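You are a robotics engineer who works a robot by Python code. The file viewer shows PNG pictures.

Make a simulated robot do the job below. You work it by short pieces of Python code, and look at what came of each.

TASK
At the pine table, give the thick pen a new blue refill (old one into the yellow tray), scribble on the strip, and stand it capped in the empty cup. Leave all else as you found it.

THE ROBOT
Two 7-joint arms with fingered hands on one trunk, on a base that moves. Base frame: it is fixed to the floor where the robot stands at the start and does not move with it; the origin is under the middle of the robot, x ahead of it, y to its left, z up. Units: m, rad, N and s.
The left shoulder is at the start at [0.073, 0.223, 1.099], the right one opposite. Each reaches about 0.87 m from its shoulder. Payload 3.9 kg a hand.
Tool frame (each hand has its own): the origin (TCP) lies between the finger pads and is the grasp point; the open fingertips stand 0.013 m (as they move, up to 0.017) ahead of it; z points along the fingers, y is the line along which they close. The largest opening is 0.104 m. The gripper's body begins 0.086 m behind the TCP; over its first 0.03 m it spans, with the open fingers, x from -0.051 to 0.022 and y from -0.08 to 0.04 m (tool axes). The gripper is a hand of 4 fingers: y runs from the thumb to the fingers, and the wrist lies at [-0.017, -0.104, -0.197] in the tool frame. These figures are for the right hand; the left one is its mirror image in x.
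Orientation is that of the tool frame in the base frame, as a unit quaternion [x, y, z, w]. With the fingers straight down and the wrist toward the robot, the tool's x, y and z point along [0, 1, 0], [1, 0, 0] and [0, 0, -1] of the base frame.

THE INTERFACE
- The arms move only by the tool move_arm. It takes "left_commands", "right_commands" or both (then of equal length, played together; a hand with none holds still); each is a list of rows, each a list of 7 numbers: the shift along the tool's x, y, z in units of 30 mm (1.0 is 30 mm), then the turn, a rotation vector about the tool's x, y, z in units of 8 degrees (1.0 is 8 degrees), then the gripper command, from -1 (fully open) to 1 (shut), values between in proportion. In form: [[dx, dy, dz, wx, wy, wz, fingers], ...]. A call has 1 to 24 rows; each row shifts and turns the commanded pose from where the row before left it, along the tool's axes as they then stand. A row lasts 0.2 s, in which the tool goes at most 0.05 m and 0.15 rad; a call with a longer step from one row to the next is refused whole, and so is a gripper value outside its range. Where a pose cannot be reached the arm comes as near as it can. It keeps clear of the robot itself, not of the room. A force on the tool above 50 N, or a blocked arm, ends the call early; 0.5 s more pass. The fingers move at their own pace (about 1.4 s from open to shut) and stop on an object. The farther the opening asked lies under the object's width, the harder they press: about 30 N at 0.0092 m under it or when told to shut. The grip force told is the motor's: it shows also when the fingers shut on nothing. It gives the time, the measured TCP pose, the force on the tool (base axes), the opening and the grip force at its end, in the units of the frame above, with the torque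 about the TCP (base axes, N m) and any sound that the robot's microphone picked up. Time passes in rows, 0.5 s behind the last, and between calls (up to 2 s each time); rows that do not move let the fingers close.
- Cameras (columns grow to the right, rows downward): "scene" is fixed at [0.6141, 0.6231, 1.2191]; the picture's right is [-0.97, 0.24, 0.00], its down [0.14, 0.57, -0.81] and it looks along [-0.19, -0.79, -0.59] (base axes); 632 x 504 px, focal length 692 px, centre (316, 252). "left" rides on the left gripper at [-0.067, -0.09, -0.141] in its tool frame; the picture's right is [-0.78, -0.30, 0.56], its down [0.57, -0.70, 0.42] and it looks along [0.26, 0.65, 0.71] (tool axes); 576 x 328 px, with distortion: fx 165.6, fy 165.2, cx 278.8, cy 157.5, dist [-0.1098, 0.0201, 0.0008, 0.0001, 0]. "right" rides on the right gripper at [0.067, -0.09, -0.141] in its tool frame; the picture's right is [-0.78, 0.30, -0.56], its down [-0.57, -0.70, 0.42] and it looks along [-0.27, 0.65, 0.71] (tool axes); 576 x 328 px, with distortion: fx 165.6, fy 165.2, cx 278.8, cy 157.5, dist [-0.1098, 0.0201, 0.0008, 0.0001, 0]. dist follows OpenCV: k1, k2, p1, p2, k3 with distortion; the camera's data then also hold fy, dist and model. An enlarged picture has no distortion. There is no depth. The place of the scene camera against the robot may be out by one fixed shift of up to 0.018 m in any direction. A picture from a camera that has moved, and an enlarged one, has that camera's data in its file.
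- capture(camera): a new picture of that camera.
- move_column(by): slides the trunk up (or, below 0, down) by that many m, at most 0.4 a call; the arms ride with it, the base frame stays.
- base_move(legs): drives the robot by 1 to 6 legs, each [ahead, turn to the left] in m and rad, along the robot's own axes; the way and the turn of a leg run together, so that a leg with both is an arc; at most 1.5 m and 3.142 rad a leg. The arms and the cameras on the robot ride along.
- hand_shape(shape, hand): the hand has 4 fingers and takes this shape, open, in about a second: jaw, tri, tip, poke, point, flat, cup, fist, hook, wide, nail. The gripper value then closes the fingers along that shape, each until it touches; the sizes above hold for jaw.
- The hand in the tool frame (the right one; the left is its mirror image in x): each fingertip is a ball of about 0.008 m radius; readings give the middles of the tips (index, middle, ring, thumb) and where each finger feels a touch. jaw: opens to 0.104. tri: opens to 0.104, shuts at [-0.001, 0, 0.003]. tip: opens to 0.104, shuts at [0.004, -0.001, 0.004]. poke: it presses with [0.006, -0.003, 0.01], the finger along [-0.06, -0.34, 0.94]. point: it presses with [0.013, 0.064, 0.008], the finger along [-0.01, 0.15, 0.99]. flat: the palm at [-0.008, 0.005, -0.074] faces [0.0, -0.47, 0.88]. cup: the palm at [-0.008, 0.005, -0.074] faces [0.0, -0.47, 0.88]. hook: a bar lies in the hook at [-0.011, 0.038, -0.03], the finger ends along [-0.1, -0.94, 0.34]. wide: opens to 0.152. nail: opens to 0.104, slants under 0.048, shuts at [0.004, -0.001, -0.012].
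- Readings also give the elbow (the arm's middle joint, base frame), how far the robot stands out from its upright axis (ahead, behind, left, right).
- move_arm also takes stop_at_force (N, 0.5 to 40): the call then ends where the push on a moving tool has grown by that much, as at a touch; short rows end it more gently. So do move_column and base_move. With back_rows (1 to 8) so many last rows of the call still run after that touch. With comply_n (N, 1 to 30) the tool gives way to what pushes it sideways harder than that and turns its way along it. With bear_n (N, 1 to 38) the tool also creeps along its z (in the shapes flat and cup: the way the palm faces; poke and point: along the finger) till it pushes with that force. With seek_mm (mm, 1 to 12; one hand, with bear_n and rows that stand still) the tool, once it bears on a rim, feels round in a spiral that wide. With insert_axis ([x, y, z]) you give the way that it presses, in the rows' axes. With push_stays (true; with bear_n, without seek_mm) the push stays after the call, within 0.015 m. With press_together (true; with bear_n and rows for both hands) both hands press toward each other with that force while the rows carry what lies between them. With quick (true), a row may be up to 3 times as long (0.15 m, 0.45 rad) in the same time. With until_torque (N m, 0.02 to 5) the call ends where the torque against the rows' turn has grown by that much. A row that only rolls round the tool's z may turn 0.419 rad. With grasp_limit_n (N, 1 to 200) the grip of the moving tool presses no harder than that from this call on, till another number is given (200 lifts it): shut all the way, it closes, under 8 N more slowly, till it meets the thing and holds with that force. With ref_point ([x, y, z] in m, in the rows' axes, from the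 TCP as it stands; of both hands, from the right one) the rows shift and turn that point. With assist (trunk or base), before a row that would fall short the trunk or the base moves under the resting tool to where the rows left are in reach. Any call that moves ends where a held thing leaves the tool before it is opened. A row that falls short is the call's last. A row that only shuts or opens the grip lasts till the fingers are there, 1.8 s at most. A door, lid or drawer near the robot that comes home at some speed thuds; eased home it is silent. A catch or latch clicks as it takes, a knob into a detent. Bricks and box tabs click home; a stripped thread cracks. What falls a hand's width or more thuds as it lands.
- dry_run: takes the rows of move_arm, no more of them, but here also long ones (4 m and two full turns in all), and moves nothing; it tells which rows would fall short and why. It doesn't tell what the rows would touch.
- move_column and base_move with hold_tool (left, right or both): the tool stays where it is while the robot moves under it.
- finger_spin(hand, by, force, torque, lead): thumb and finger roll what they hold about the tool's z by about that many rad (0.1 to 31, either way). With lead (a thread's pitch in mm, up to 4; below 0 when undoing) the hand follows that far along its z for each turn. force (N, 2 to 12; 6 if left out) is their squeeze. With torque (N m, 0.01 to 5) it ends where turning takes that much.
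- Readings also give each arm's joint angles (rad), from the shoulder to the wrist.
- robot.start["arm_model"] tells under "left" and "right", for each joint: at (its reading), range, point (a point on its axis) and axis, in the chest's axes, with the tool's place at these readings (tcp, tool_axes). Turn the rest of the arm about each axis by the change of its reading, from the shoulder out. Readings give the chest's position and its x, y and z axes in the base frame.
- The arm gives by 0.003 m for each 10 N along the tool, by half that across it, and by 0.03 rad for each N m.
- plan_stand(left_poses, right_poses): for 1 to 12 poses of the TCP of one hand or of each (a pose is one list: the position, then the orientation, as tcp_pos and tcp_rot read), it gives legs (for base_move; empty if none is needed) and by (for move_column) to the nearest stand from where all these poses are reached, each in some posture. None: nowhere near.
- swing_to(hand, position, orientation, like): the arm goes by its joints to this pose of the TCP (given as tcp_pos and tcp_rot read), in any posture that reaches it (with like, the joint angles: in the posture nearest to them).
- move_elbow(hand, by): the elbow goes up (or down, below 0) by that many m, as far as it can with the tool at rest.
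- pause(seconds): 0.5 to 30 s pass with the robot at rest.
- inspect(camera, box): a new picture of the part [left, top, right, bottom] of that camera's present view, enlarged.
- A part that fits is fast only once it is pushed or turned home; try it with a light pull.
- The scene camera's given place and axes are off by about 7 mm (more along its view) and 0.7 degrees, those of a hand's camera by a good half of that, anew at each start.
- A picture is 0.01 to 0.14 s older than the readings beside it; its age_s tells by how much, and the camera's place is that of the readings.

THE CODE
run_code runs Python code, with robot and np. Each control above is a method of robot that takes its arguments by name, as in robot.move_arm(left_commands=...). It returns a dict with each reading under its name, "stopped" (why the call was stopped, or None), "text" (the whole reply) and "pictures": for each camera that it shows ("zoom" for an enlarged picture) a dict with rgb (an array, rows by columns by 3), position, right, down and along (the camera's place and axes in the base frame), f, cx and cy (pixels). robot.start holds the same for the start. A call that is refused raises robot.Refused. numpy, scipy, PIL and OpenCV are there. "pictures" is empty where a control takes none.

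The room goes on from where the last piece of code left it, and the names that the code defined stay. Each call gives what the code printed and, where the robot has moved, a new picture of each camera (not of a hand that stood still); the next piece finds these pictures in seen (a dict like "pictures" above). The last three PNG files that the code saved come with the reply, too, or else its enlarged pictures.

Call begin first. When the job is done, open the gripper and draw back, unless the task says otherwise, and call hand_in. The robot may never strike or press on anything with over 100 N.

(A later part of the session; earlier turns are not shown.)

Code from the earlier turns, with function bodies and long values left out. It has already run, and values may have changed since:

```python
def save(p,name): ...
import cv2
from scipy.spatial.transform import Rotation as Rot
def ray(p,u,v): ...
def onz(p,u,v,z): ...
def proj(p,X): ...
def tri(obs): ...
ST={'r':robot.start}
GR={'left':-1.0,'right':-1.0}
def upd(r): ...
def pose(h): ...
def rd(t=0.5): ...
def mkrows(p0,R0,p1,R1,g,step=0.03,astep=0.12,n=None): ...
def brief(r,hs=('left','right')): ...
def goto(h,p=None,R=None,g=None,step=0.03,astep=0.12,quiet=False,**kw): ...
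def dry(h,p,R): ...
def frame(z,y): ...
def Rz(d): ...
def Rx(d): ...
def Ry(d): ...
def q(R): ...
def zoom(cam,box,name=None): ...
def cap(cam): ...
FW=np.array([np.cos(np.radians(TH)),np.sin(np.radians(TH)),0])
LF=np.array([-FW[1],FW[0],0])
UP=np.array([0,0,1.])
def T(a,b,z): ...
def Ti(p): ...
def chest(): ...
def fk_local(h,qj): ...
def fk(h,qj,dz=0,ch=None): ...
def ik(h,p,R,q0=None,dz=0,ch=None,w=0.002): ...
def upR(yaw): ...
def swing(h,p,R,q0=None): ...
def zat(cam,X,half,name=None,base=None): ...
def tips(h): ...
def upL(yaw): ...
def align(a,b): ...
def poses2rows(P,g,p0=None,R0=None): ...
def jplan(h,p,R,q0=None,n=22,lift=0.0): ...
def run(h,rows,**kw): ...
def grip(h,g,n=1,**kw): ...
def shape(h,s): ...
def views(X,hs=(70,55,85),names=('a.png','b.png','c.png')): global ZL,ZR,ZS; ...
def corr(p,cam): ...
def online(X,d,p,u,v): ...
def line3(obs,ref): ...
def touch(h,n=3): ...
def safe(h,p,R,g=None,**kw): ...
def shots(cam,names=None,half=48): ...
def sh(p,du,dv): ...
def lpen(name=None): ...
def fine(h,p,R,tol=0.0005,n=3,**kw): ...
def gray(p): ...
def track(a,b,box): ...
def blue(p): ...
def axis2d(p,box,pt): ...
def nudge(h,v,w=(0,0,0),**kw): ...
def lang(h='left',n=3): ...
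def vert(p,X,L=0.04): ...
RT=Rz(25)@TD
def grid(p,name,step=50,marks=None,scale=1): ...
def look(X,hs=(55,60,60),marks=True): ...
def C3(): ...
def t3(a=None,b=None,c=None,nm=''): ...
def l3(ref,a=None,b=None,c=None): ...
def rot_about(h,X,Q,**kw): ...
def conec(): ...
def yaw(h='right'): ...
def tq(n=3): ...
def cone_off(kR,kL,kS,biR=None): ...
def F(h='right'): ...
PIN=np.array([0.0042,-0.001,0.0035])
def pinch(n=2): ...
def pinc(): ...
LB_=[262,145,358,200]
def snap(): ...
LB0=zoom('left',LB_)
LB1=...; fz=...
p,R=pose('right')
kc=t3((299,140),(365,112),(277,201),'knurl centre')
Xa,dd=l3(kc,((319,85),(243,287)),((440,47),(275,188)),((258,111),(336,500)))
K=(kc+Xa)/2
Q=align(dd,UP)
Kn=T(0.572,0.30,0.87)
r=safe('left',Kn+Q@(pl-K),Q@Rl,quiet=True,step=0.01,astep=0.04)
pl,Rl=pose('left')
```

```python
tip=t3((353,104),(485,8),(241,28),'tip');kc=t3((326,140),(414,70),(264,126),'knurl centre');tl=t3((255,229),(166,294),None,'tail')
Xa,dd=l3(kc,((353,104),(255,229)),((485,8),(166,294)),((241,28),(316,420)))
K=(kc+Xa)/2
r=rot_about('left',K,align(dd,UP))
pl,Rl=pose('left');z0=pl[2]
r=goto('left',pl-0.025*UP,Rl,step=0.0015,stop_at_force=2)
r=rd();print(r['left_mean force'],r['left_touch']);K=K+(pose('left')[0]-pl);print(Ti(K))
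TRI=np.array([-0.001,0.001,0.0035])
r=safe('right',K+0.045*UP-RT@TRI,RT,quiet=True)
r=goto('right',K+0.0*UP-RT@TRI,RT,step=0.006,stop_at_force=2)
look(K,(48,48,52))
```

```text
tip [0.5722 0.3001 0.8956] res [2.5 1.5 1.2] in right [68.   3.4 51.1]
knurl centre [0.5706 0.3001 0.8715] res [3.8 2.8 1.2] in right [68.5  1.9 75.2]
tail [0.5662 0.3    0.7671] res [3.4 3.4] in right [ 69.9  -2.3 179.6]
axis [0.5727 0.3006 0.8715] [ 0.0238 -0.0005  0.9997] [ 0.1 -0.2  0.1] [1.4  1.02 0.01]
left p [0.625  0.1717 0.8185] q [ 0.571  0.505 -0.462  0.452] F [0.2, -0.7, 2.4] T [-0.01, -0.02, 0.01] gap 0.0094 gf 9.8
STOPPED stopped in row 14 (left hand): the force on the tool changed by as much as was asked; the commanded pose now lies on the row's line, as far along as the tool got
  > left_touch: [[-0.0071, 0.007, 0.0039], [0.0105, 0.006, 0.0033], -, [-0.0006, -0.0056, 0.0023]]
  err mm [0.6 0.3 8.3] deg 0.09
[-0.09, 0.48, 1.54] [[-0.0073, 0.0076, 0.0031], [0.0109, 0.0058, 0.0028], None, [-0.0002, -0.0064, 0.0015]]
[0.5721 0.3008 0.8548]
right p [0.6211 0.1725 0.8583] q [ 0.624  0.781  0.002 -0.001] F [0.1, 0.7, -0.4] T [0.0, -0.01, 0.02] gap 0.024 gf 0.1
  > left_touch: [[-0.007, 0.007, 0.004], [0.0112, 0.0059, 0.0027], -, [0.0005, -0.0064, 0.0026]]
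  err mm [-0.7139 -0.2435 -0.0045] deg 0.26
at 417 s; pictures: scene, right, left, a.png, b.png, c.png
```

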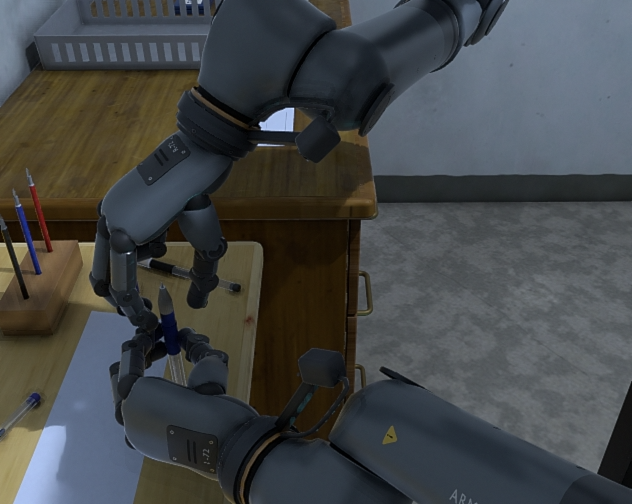

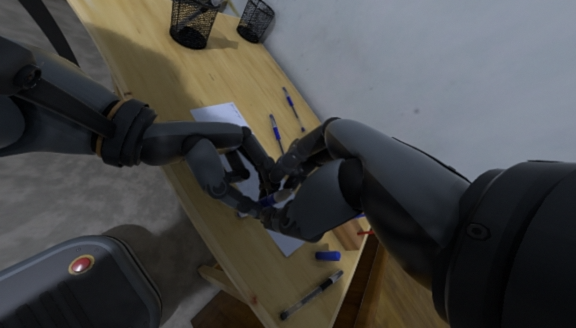

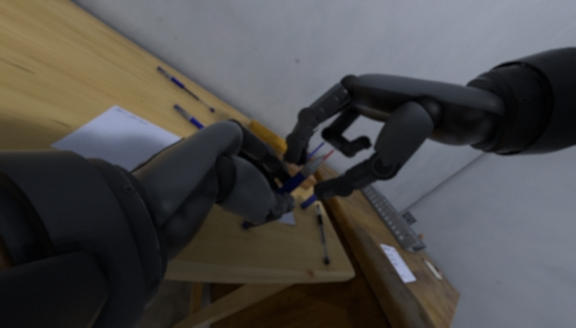

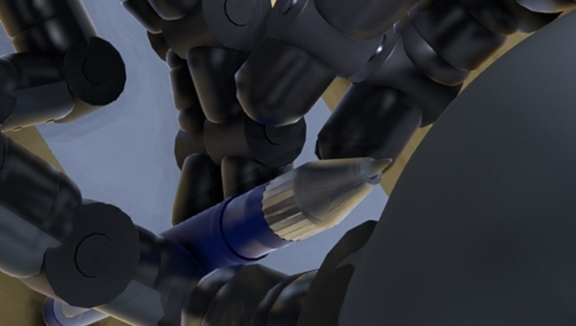

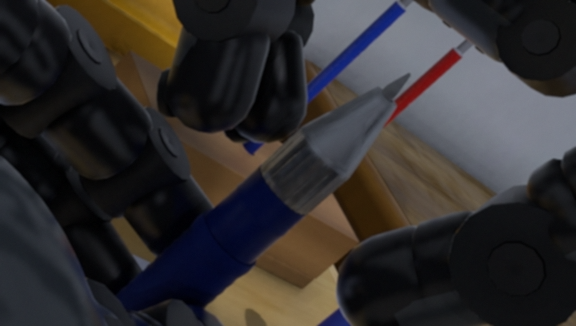

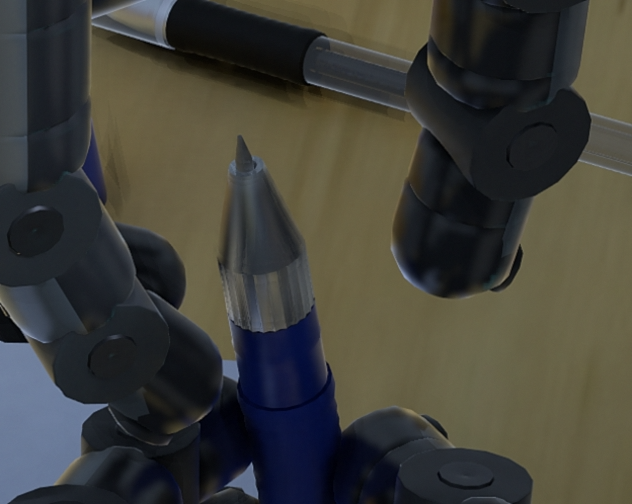

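```python
bi=t3((276,86),(212,90),(164,376),'index');bm=t3((357,139),(270,107),(132,280),'middle')
kc=t3((298,201),(303,172),(269,278),'knurl centre')
p,R=pose('right');off=R.T@(kc-(bi+bm)/2)-np.array([0,-0.0195,0.0]);print(off*1000,ST['r']['right_fingertips'])
r=nudge('right',R@off)
r=grip('right',0.72,1)
r=grip('right',1.0,4,grasp_limit_n=7);touch('right',1)
r=nudge('right',-0.0015*UP);r=rd();print(r['right_mean force'],r['left_mean force'])
pl,Rl=pose('left');f=np.array(r['left_fingertips']);gc=(f[0]+f[1])/4+f[3]/2;gc[0]=0;G=pl+Rl@gc;print(gc,Ti(G),Ti(conec()))
r=grip('left',0.55,2);r=rd();print(r['right_mean force'])
Rn=Rot.from_rotvec(upL(-82)[:,1]*np.radians(0)).as_matrix()@upL(-82)
tgt=G+0.001*UP-Rn@np.array([0,-0.0005,0.0028])
r=goto('left',tgt,Rn,step=0.004,astep=0.03,stop_at_force=2)
look(G+0.01*UP,(60,50,55))
```

```text
index [0.5844 0.3174 0.8545] res [1.3 1.6 0.7] in right [ 8.9 19.9  3.9]
middle [0.5919 0.2988 0.8553] res [0.8 0.9 0.8] in right [-11.1  18.9   3. ]
knurl centre [0.5736 0.2981 0.8543] res [2.  2.4 0.6] in right [-4.  2.  4.]
[-2.9417  2.0775  0.5201] [[0.0085, 0.0212, 0.0054], [-0.0105, 0.0203, 0.0038], [-0.03, -0.0068, -0.0539], [-0.0002, -0.0227, 0.0032]]
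  index tip [7.8 8.8 3.6] touch-tip [-6.2 -2.6 -0.9] ang -19.0
  middle tip [-11.3   8.5   4.5] touch-tip [ 5.7 -3.  -2.6] ang -41.0
  thumb tip [ 1.1 -9.7  2.3] touch-tip [-1.4  7.5  1.7] ang 13.0
  gap 0.0036 gf 7.2 F [-0.68, -0.08, 0.06]
[-0.97, -0.58, 0.91] [0.62, -0.01, 0.91]
[0.     0.0001 0.0031] [0.5742 0.2978 0.8183] [0.5744 0.2983 0.8541]
[-0.05, -0.25, 0.96]
left p [0.6258 0.1713 0.8189] q [-0.518 -0.481  0.519 -0.48 ] F [-0.1, 0.7, 0.5] T [-0.01, -0.01, -0.01] gap 0.0233 gf 0.0
  > right_touch: [[0.0021, 0.0059, 0.0026], [-0.0059, 0.0057, 0.0024], -, [-0.0007, -0.003, 0.003]]
  err mm [ 0.6062 -0.097  -0.3921] deg 0.13
at 425 s; pictures: scene, right, left, a.png, b.png, c.png
```

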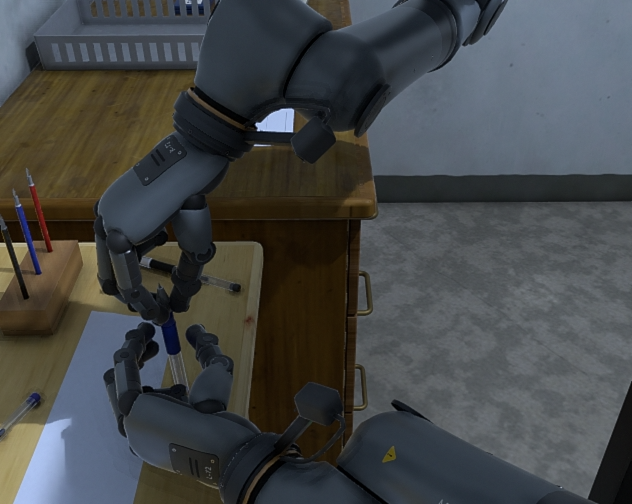

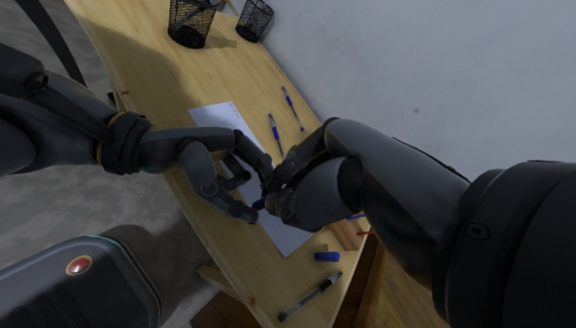

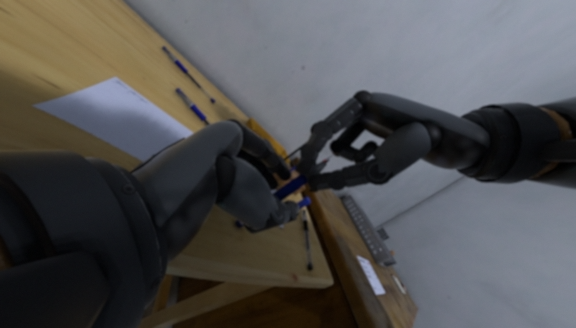

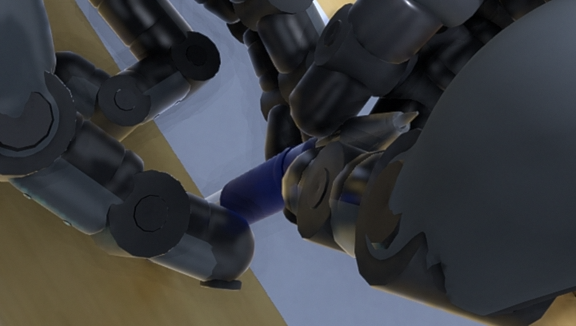

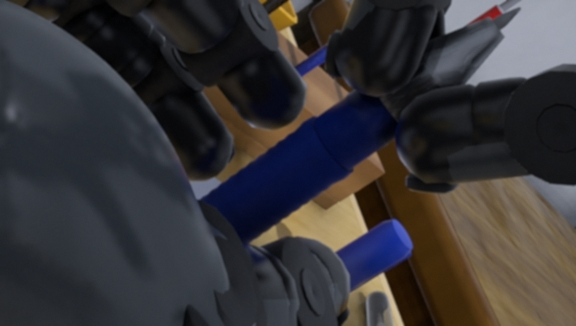

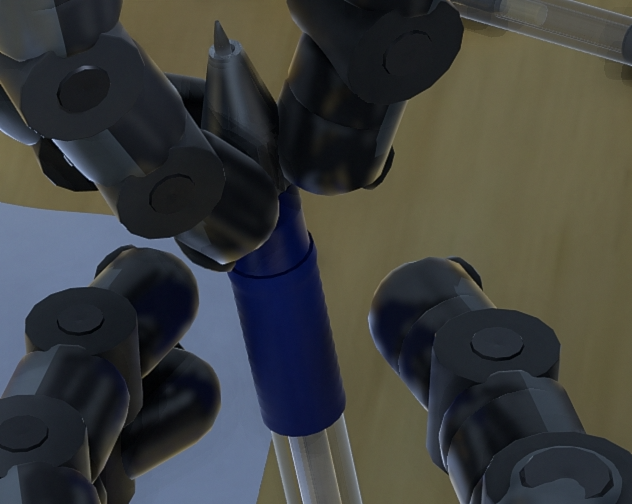

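```python
r=nudge('right',-0.002*UP)
r=grip('left',0.7,1)
r=grip('left',1.0,4,grasp_limit_n=6);a=lang(n=2);print(ST['r']['left_mean force'],ST['r']['right_mean force'],ST['r']['left_fingertips'])
if abs(a)<8:
    for N in (12,16,20):
        r=grip('left',1.0,2,grasp_limit_n=N);a=lang(n=2);print(ST['r']['left_mean force'],ST['r']['right_mean force'],ST['r']['left_fingertips'])
        if abs(a)>14:break
    r=grip('left',1.0,2,grasp_limit_n=10);a=lang(n=1)
touch('right',1)
look(G+0.01*UP,(60,50,55))
```

```text
angles [ 4.  6. -2.] mean 1.7 gap 0.0153 gf 5.8
[0.1, -0.13, 0.43] [-0.17, 0.19, 4.24] [[-0.0075, 0.0133, 0.0026], [0.0101, 0.0126, 0.0027], [0.0298, -0.0044, -0.0631], [-0.0006, -0.0116, 0.002]]
angles [ 5. -5. -6.] mean -3.1 gap 0.0123 gf 11.3
[0.32, 0.13, 0.51] [-0.19, -0.11, 3.93] [[-0.0075, 0.0133, 0.0026], [0.0111, 0.0124, 0.0034], [0.0298, -0.0044, -0.0631], [0.0008, -0.0111, 0.0022]]
angles [-8. -4. -4.] mean -4.9 gap 0.0119 gf 16.3
[0.05, 0.21, 0.03] [-0.03, -0.32, 3.89] [[-0.0088, 0.0118, 0.0032], [0.0111, 0.0124, 0.0034], [0.0298, -0.0044, -0.0631], [0.0008, -0.0111, 0.0022]]
angles [-0. -4. -4.] mean -3.0 gap 0.0101 gf 19.6
[-0.05, 0.37, 0.11] [0.18, -0.14, 3.47] [[-0.0088, 0.0118, 0.0032], [0.0111, 0.0124, 0.0034], [0.0298, -0.0044, -0.0631], [0.0008, -0.0111, 0.0022]]
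angles [-17.   5.  -3.] mean -4.4 gap 0.0106 gf 10.3
  index tip [8.  9.4 3.5] touch-tip [-5.4 -3.1 -0.4] ang -7.0
  middle tip [-11.6   8.8   3.6] touch-tip [ 6.  -2.4 -1.5] ang -32.0
  thumb tip [ 0.8 -9.   2.2] touch-tip [-2.2  6.6  0.8] ang 7.0
  gap 0.004 gf 7.1 F [-0.43, -0.56, 3.92]
at 436 s; pictures: scene, left, a.png, b.png, c.png
```

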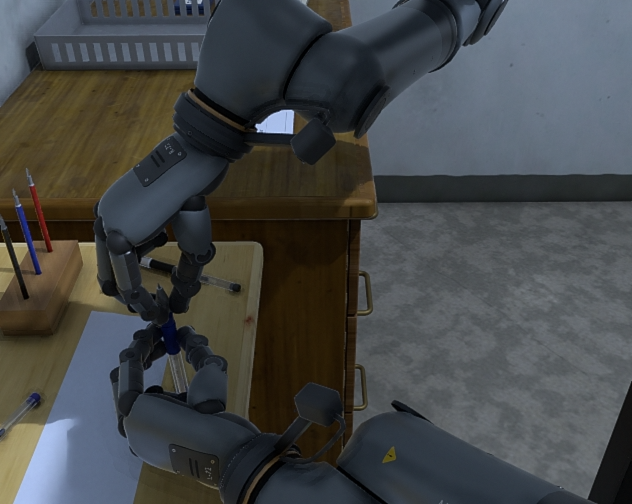

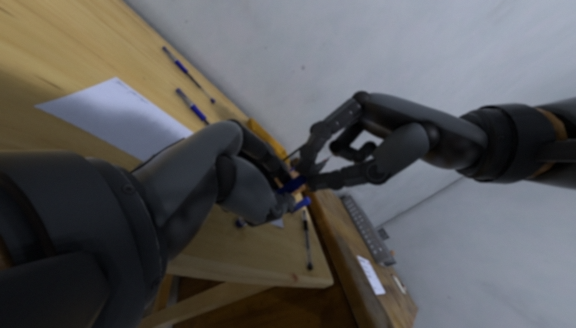

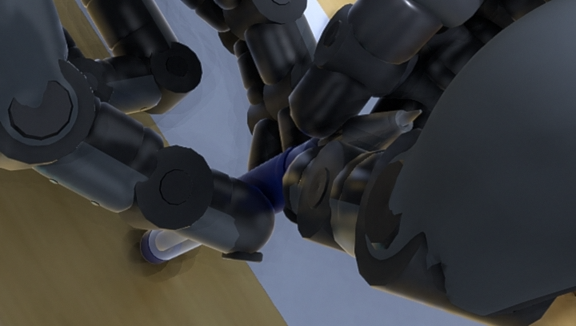

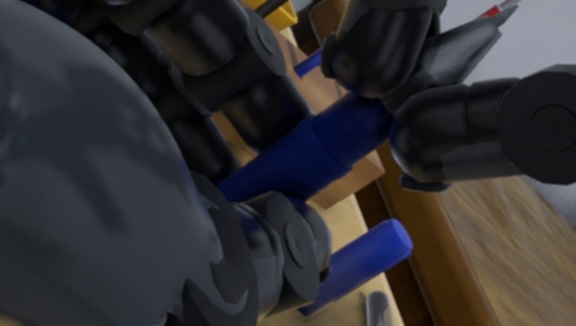

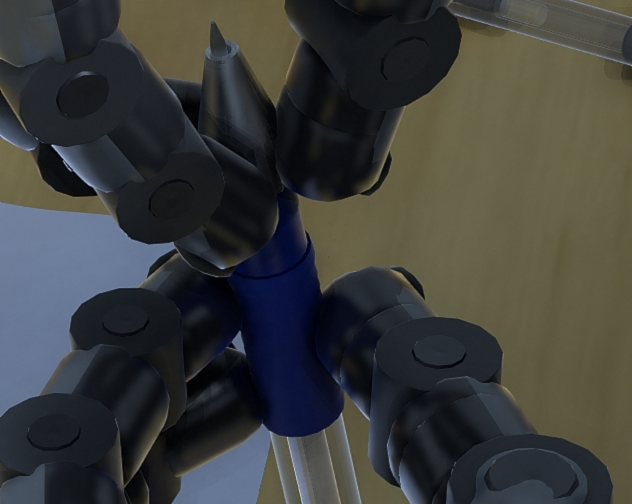

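```python
r=grip('left',1.0,1,grasp_limit_n=14)
r=grip('right',0.62,2)
r=nudge('left',-0.002*UP);r=rd();print(r['left_mean force'])
r=nudge('right',0.006*UP)
look(K,(48,48,52));lang(n=1);print(ST['r']['right_fingertips'],ST['r']['left_mean force'])
```

```text
[0.35, 0.4, 3.78]
angles [-16. -13.  -5.] mean -9.6 gap 0.0105 gf 13.6
[[0.0086, 0.018, 0.0042], [-0.0111, 0.0176, 0.004], [-0.0302, -0.0074, -0.0536], [0.0001, -0.0192, 0.003]] [0.32, 0.05, 3.56]
at 440 s; pictures: scene, right, a.png, b.png, c.png
```

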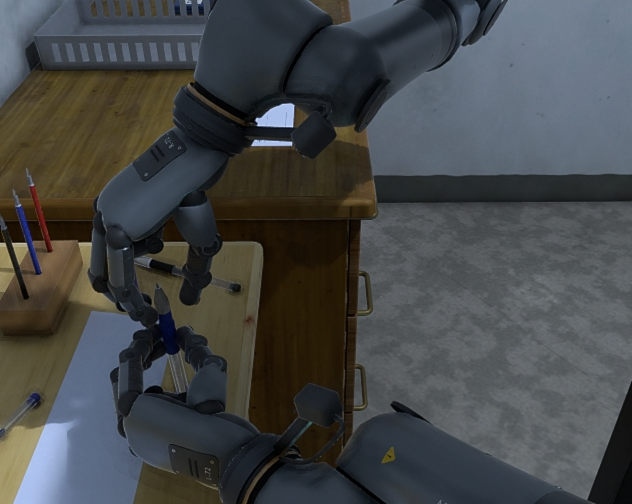

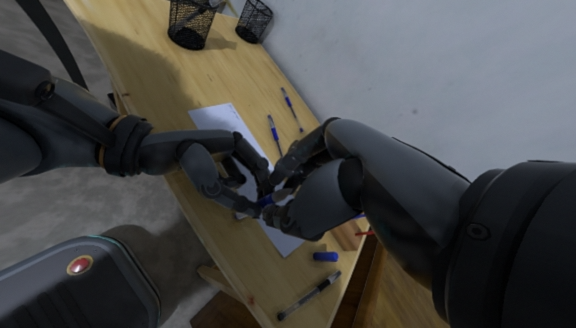

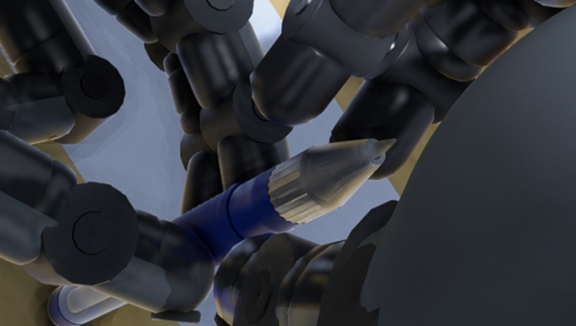

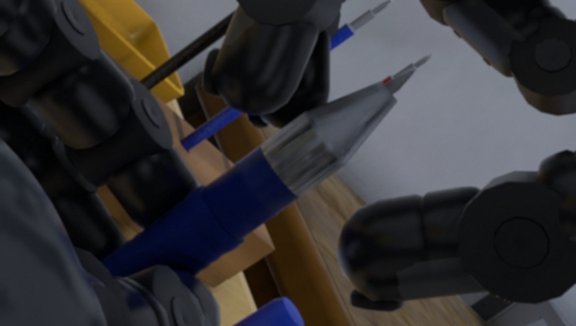

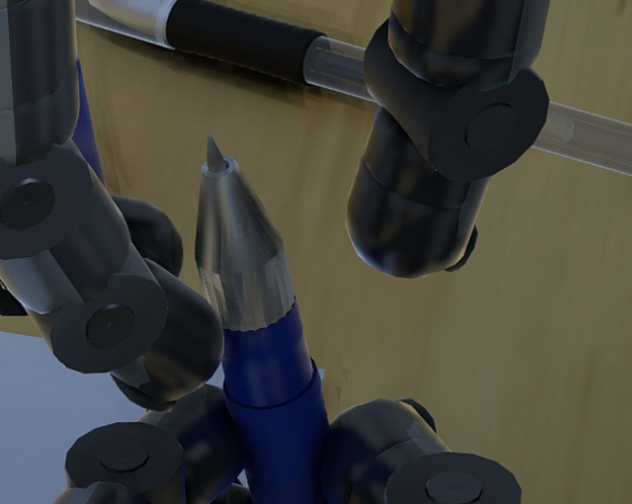

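```python
bi=t3((291,88),(252,76),(166,340),'index');bm=t3((369,142),(293,92),(128,248),'middle')
kc=t3((306,186),(298,154),(248,278),'knurl centre')
p,R=pose('right');off=R.T@(kc-(bi+bm)/2)-np.array([0,-0.0155,0.0027]);print(off*1000)
r=nudge('right',R@off)
r=grip('right',1.0,3,grasp_limit_n=13);touch('right',1)
r=grip('left',1.0,1,grasp_limit_n=18)
SB=[118,272,223,356];crops=[];snap()
def la():
    r=ST['r'];t=r.get('left_touch');f=r['left_fingertips']
    a=[np.degrees(np.arctan2(t[k][2]-f[k][2],6.3e-3)) if t and t[k] else np.nan for k in (0,1,3)];return np.round(a)
def ra():
    r=ST['r'];t=r.get('right_touch');f=r['right_fingertips']
    return np.round([np.degrees(np.arctan2(t[k][1]-f[k][1],t[k][0]-f[k][0]))%360 if t and t[k] else np.nan for k in (0,1,3)])
for i in range(7):
    r=rot_about('right',conec(),Rz(8),astep=0.07,stop_at_force=4);snap()
    print(round(yaw()),'Tz',r['right_torque'][2],r['left_torque'][2],'F',r['right_contact_force'],'gf',r['right_grip_force'],r['left_grip_force'],'L',la(),'R',ra(),[l for l in r['text'].split('\n') if 'heard' in l])
    a=la()
    if r['stopped'] or np.isnan(a).any() or abs((a[0]+a[1])/4+a[2]/2)>22:break
r=grip('left',1.0,1,grasp_limit_n=12)
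def mont(crops,k,box,name,sc=1.6):
    ims=[cv2.resize(c[k][box[1]:box[3],box[0]:box[2]],None,fx=sc,fy=sc,interpolation=cv2.INTER_CUBIC) for c in crops]
    while len(ims)%4:ims.append(np.zeros_like(ims[0]))
    save(np.vstack([np.hstack(ims[j:j+4]) for j in range(0,len(ims),4)]),name)
mont(crops,0,(150,100,350,350),'a.png');mont(crops,1,(220,40,420,240),'b.png')
```

```text
index [0.5837 0.3154 0.8582] res [1.1 1.3 0.3] in right [ 9.5 16.   4.3]
middle [0.5915 0.2977 0.8596] res [1.5 1.6 0.2] in right [-9.8 15.5  2.9]
knurl centre [0.576  0.2993 0.8554] res [1.9 2.3 0.5] in right [-1.8  2.2  7.1]
[-1.639   1.9602  0.7766]
  index tip [6.9 6.6 3.5] touch-tip [-5.4 -2.2  0.4] ang 10.0
  middle tip [-11.2   9.1   2.9] touch-tip [ 5.8 -2.9  0.2] ang 4.0
  thumb tip [  0.4 -10.1   2.6] touch-tip [-2.4  6.   0.5] ang 5.0
  gap 0.0013 gf 8.5 F [-0.65, 0.84, -0.2]
33 Tz -0.02 0.02 F [-0.6, 0.5, 1.0] gf 9.5 18.1 L [-2. -3. -7.] R [201. 320. 112.] []
41 Tz -0.03 0.05 F [-1.5, 0.9, -0.8] gf 12.9 17.8 L [ 4. -6.  1.] R [211. 312. 125.] []
49 Tz -0.04 -0.01 F [-1.6, 1.4, 1.5] gf 11.7 17.8 L [-4. -5. 12.] R [178. 304. 137.] []
STOPPED stopped in row 2 (right hand): the force on the tool changed by as much as was asked; the commanded pose now lies on the row's line, as far along as the tool got
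54 Tz -0.01 0.02 F [-2.5, 1.3, 3.5] gf 13.4 17.7 L [-3. -5. -1.] R [ nan 316.  72.] []
at 448 s; pictures: scene, right, a.png, b.png
```

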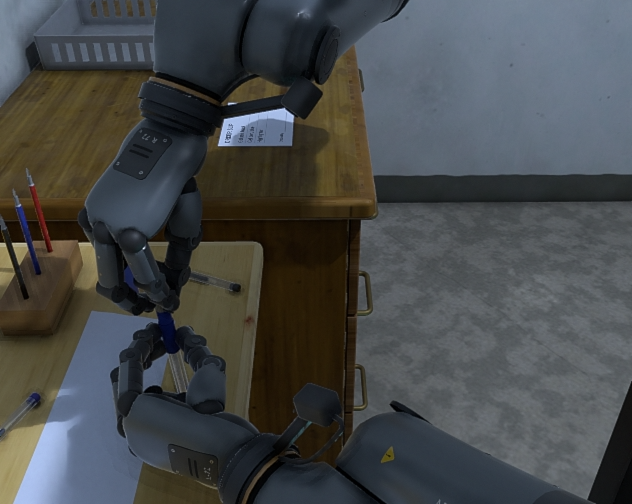

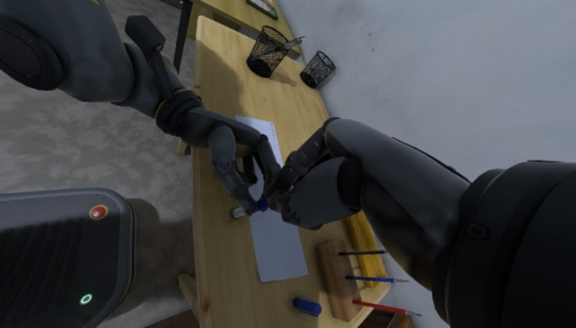

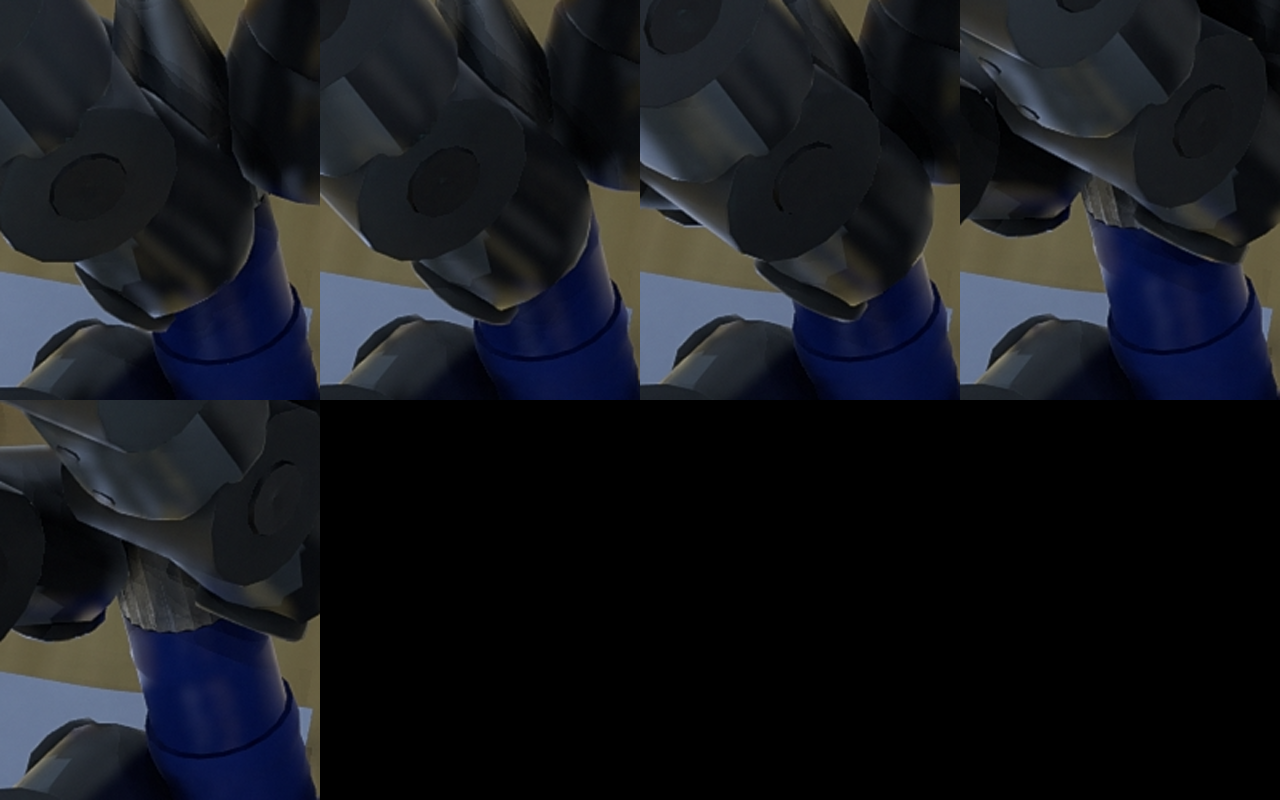

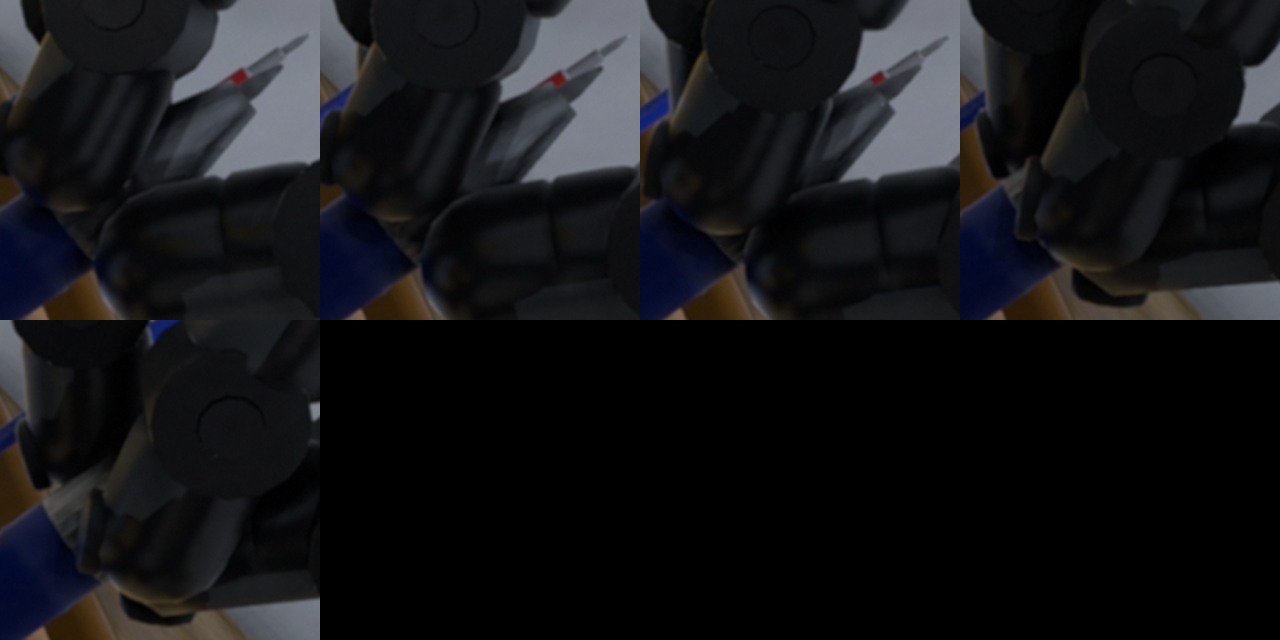

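```python
for g in (0.9,0.8,0.7,0.5):
    r=grip('right',g,1);print(g,r['right_contact_force'],r.get('right_touch'))
p,R=pose('right')
r=goto('right',p+0.045*UP,R,step=0.01,stop_at_force=3)
r=safe('right',K+0.05*UP-RT@PIN,RT,quiet=True)
r=shape('right','tip');r=grip('right',0.62,1)
lang(n=1)
r=goto('right',T(0.576,0.2993,0.858)-RT@PIN,RT,step=0.006,stop_at_force=2)
look(K,(48,48,52));print(r['right_fingertips'],r['left_contact_force'])
```

```text
0.9 [0.3, -0.2, 1.7] [[0.0008, 0.0015, 0.0024], [-0.0067, 0.0073, 0.0038], None, [-0.0026, -0.0031, 0.002]]
0.8 [-0.8, 0.2, 1.2] [[0.0008, 0.0036, 0.0029], None, None, [-0.0024, -0.0037, 0.0024]]
0.7 [0.6, 0.0, -0.2] None
0.5 [0.3, 1.0, 0.4] None
right p [0.6267 0.1678 0.9043] q [ 0.419  0.908  0.    -0.001] F [0.5, -0.2, -1.0] T [0.04, -0.02, 0.03] gap 0.0269 gf 0.1
  > left_touch: [[-0.0074, 0.0073, 0.0044], [0.0114, 0.0048, 0.003], -, [0.0003, -0.0051, 0.0029]]
  err mm [ 1.3 -0.4 -0.5] deg 0.0
angles [ 2. -5. 18.] mean 8.5 gap 0.0085 gf 12.4
right p [0.6287 0.1665 0.8602] q [0.624 0.781 0.002 0.001] F [-0.6, 0.0, 0.1] T [-0.04, 0.0, -0.01] gap 0.0177 gf 0.0
  > left_touch: [[-0.0076, 0.0067, 0.003], [0.0107, 0.0053, 0.0026], -, [-0.0005, -0.0063, 0.0029]]
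  err mm [ 0.2629  0.6532 -1.3   ] deg 0.26
[[0.0087, 0.0171, 0.0043], [-0.0115, -0.003, -0.0462], [-0.0301, -0.0069, -0.0542], [0.0001, -0.0186, 0.0028]] [-0.7, -0.1, -0.7]
at 462 s; pictures: scene, right, a.png, b.png, c.png
```

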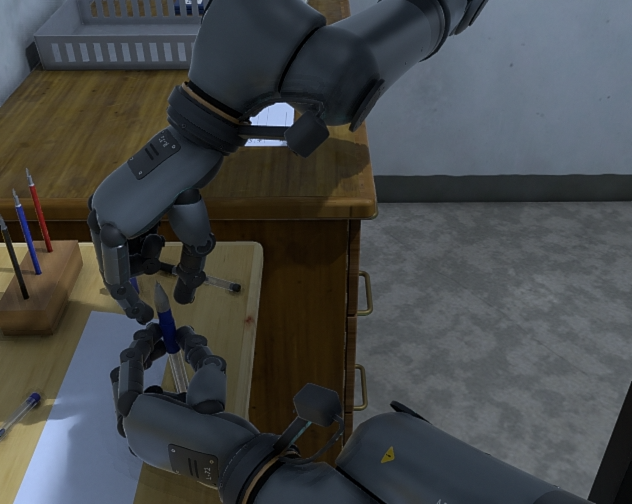

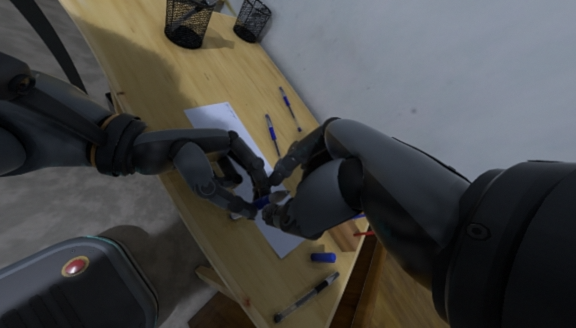

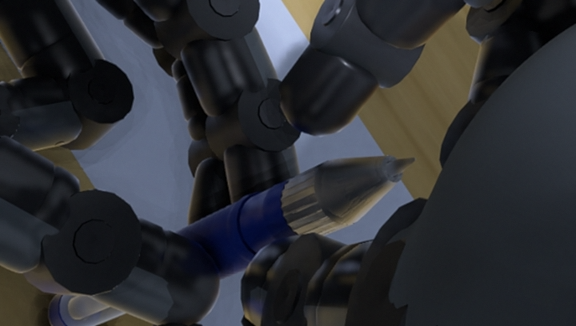

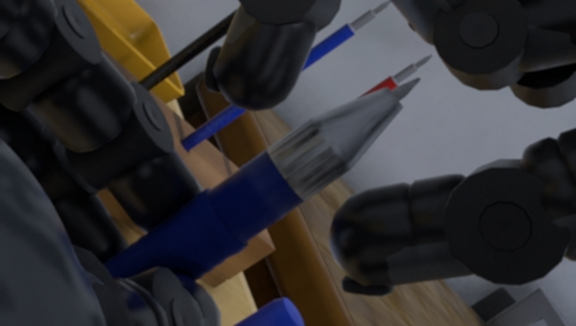

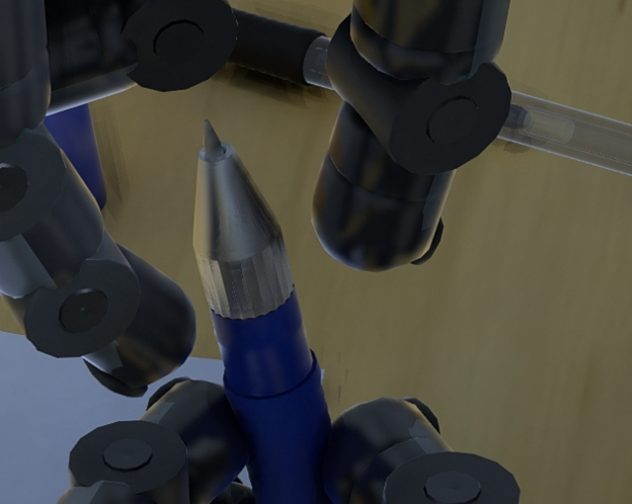

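```python
bi=t3((318,97),(255,72),(140,326),'index');bt=t3(None,(372,235),(371,212),'thumb')
kc=t3((320,198),(306,158),(245,266),'knurl centre')
p,R=pose('right');o=R.T@(kc-bi)-np.array([-0.0043,-0.0178,0.002]);print(o*1000, R.T@(kc-(bi+bt)/2)*1000)
for i in range(4):
    r=nudge('left',-0.0012*UP);r=rd();print(r['left_mean force'])
    if r['left_mean force'][2]>3:break
r=nudge('right',R@o)
r=grip('right',1.0,3,grasp_limit_n=5);o=pinch(3);lang(n=1)
look(K,(48,48,52))
```

```text
index [0.5879 0.3115 0.8579] res [1.6 1.8 0.5] in right [ 9.6 14.5  2.4]
thumb [0.5599 0.2932 0.8604] res [0.9 0.9] in right [  4.9 -18.5  -0.3]
knurl centre [0.5767 0.2965 0.8556] res [2.2 2.5 0.6] in right [ 0.8 -1.9  4.6]
[-4.5173  1.3771  0.2269] [-6.4773  0.1042  3.5558]
[-0.09, 0.12, 2.36]
[-0.21, 0.04, 4.5]
side idx -0.9 thumb 0.9 D 24.7 line 22 mid (3.2 -1.2 3.3) Tz 10 F (-0.8 -0.6 -2.1) gf 5.2
angles [-5.  7. -6.] mean -2.7 gap 0.0074 gf 11.9
at 468 s; pictures: scene, right, a.png, b.png, c.png
```

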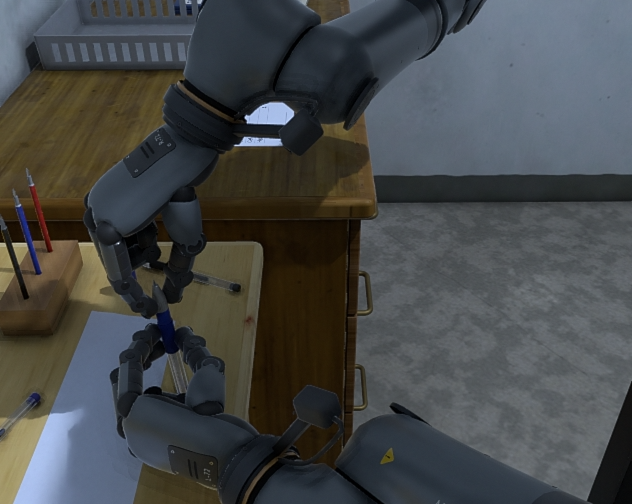

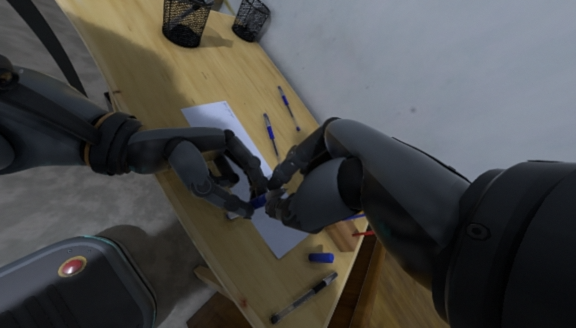

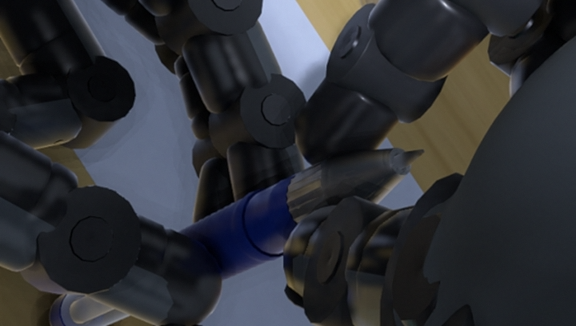

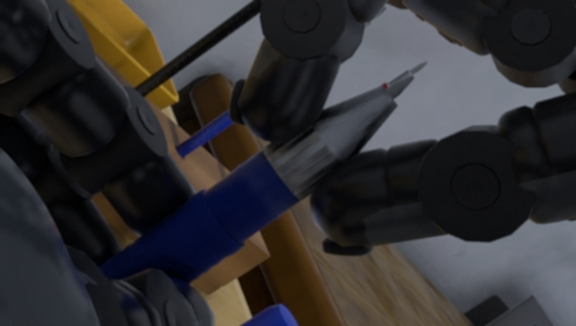

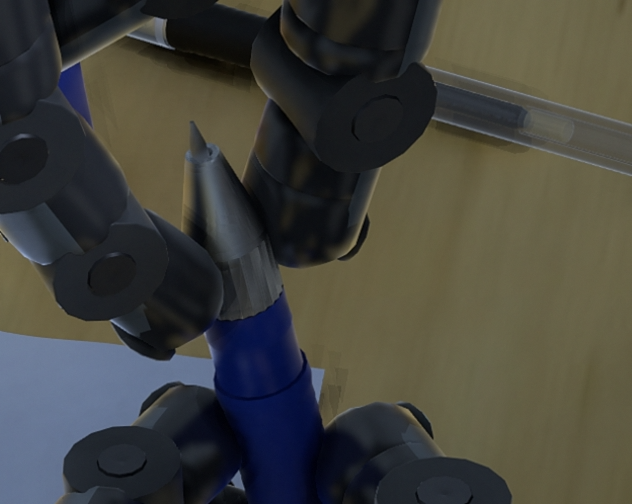

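```python
def side():
    r=ST['r'];t=r.get('right_touch');f=np.array(r['right_fingertips'])
    if not t or not t[0] or not t[3]: return np.array([np.nan]*3)
    e=f[0]-f[3];e[2]=0;D=np.linalg.norm(e);e/=D;s=np.array([e[1],-e[0],0])
    return np.round([(np.array(t[0])-f[0])@s*1000,(np.array(t[3])-f[3])@s*1000,D*1000],1)
r=grip('left',1.0,1,grasp_limit_n=20)
r=grip('right',1.0,1,grasp_limit_n=21);print(side(),r['right_grip_force'])
crops=[];snap();Kp=pinc()
for i in range(5):
    r=rot_about('right',Kp,Rz(12),astep=0.11);snap()
    print(round(yaw()),'Tz',r['right_torque'][2],r['left_torque'][2],'F',r['right_contact_force'],'gf',r['right_grip_force'],r['left_grip_force'],'L',la(),'side',side(),[l for l in r['text'].split('\n') if 'heard' in l])
    a=la();s_=side()
    if r['stopped'] or np.isnan(a).any() or abs((a[0]+a[1])/4+a[2]/2)>22 or np.isnan(s_).any() or abs(s_[0]+s_[1])>5:break
GR['right']=0.68
r=upd(robot.move_arm(right_commands=[[0,0,0,0,0,0,0.68]]*2,left_commands=[[0,0,0,0,0,0,1.0]]*2,grasp_limit_n=12));snap()
mont(crops,0,(150,100,350,350),'a.png');mont(crops,1,(220,40,420,240),'b.png');lang(n=1)
```

```text
[ 0.2 -0.5 21.2] 21.3
37 Tz -0.08 0.05 F [-0.3, -0.7, 0.6] gf 21.3 20.0 L [  8.   1. -11.] side [ 1.8 -0.1 20.3] []
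49 Tz -0.04 0.06 F [-0.9, -0.2, 0.6] gf 20.7 20.5 L [  5.  -2. -12.] side [ 1.2  0.2 20.3] []
61 Tz -0.01 0.06 F [-0.7, 0.2, -0.2] gf 20.5 19.9 L [ 5.  0. -6.] side [-0.2  0.2 19.5] []
73 Tz -0.02 0.05 F [-0.8, -0.2, 0.9] gf 21.5 19.6 L [7. 7. 5.] side [-0.3  0.4 19.5] []
85 Tz 0.0 0.01 F [0.5, -1.0, 0.1] gf 20.6 19.9 L [ 2.  3. -4.] side [ 0.7  0.9 19.6] []
angles [-1. -9. -1.] mean -2.9 gap 0.0062 gf 12.3
at 475 s; pictures: scene, right, a.png, b.png
```

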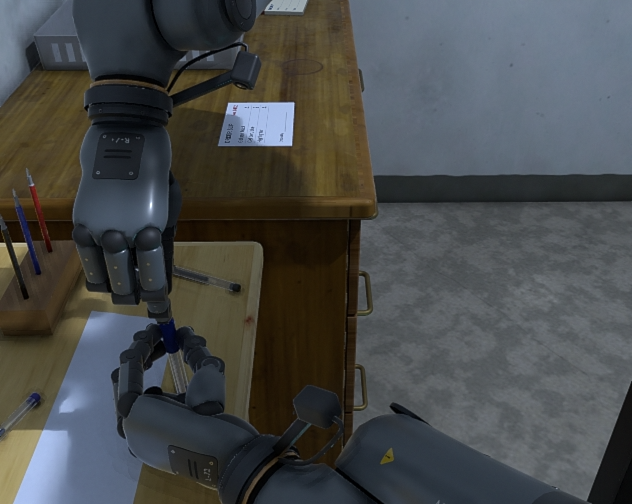

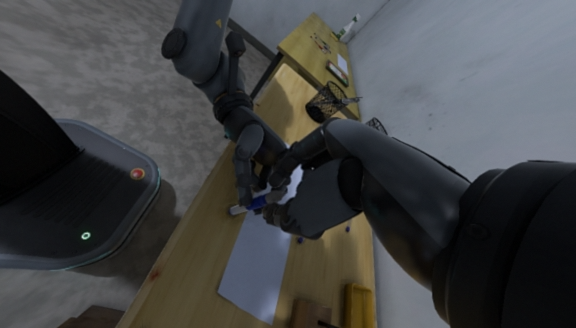

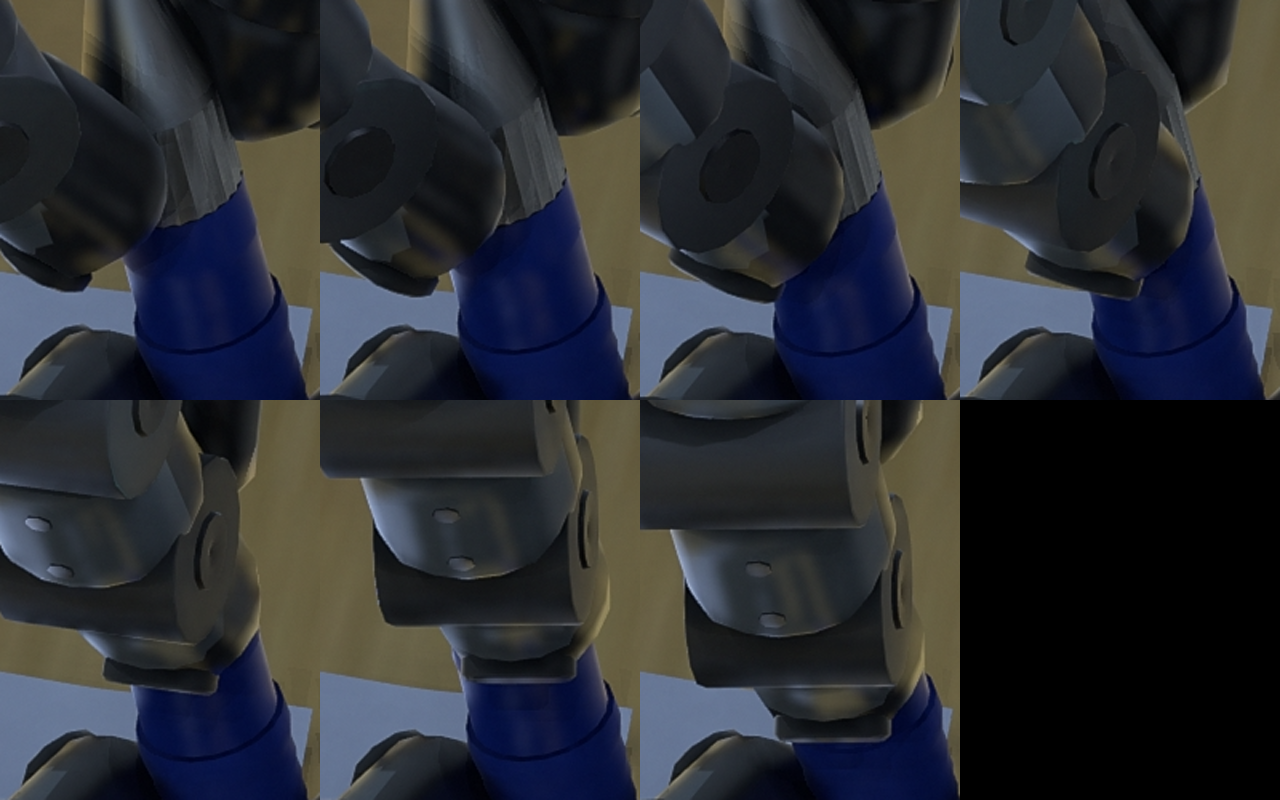

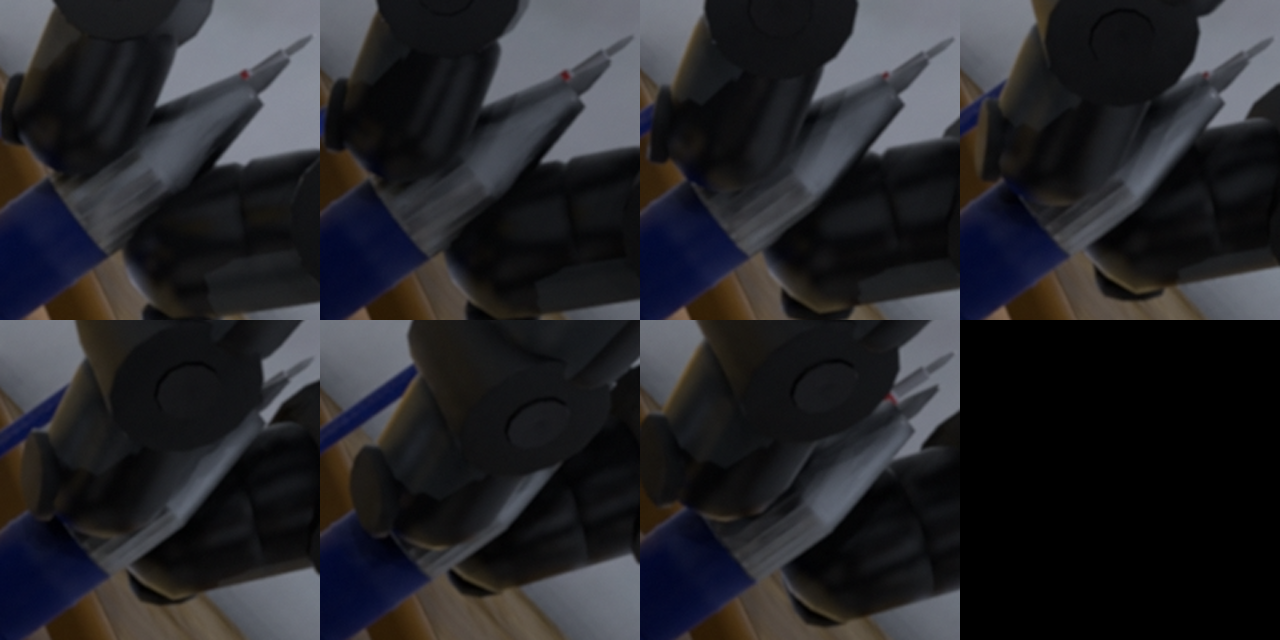

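```python
r=grip('right',0.5,1)
p,R=pose('right')
r=goto('right',p+0.045*UP,R,step=0.012,quiet=True,stop_at_force=3)
r=nudge('left',0.008*UP);r=grip('left',1.0,1,grasp_limit_n=10)
r=safe('right',T(0.577,0.297,0.905),RT,quiet=True)
r=shape('right','tri');r=grip('right',0.55,1)
r=goto('right',T(0.578,0.297,0.8625)-RT@TRI,RT,step=0.008,stop_at_force=2)
K=T(0.578,0.297,0.861)
look(K,(48,48,52));lang(n=1);print(ST['r']['right_fingertips'])
```

```text
right p [0.6265 0.1688 0.8644] q [0.625 0.781 0.001 0.   ] F [0.7, -0.4, 0.5] T [-0.03, 0.02, 0.02] gap 0.0247 gf 0.0
  > left_touch: [[-0.0077, 0.006, 0.0037], [0.0103, 0.0059, 0.0042], -, [-0.0002, -0.006, 0.003]]
  err mm [-0.307   0.9933 -1.6   ] deg 0.12
angles [11. -6. -2.] mean 0.2 gap 0.0058 gf 9.6
[[0.0073, 0.0189, 0.0038], [-0.0112, 0.0206, 0.0044], [-0.0298, -0.0065, -0.0537], [0.0003, -0.0195, 0.0019]]
at 487 s; pictures: scene, right, left, a.png, b.png, c.png
```

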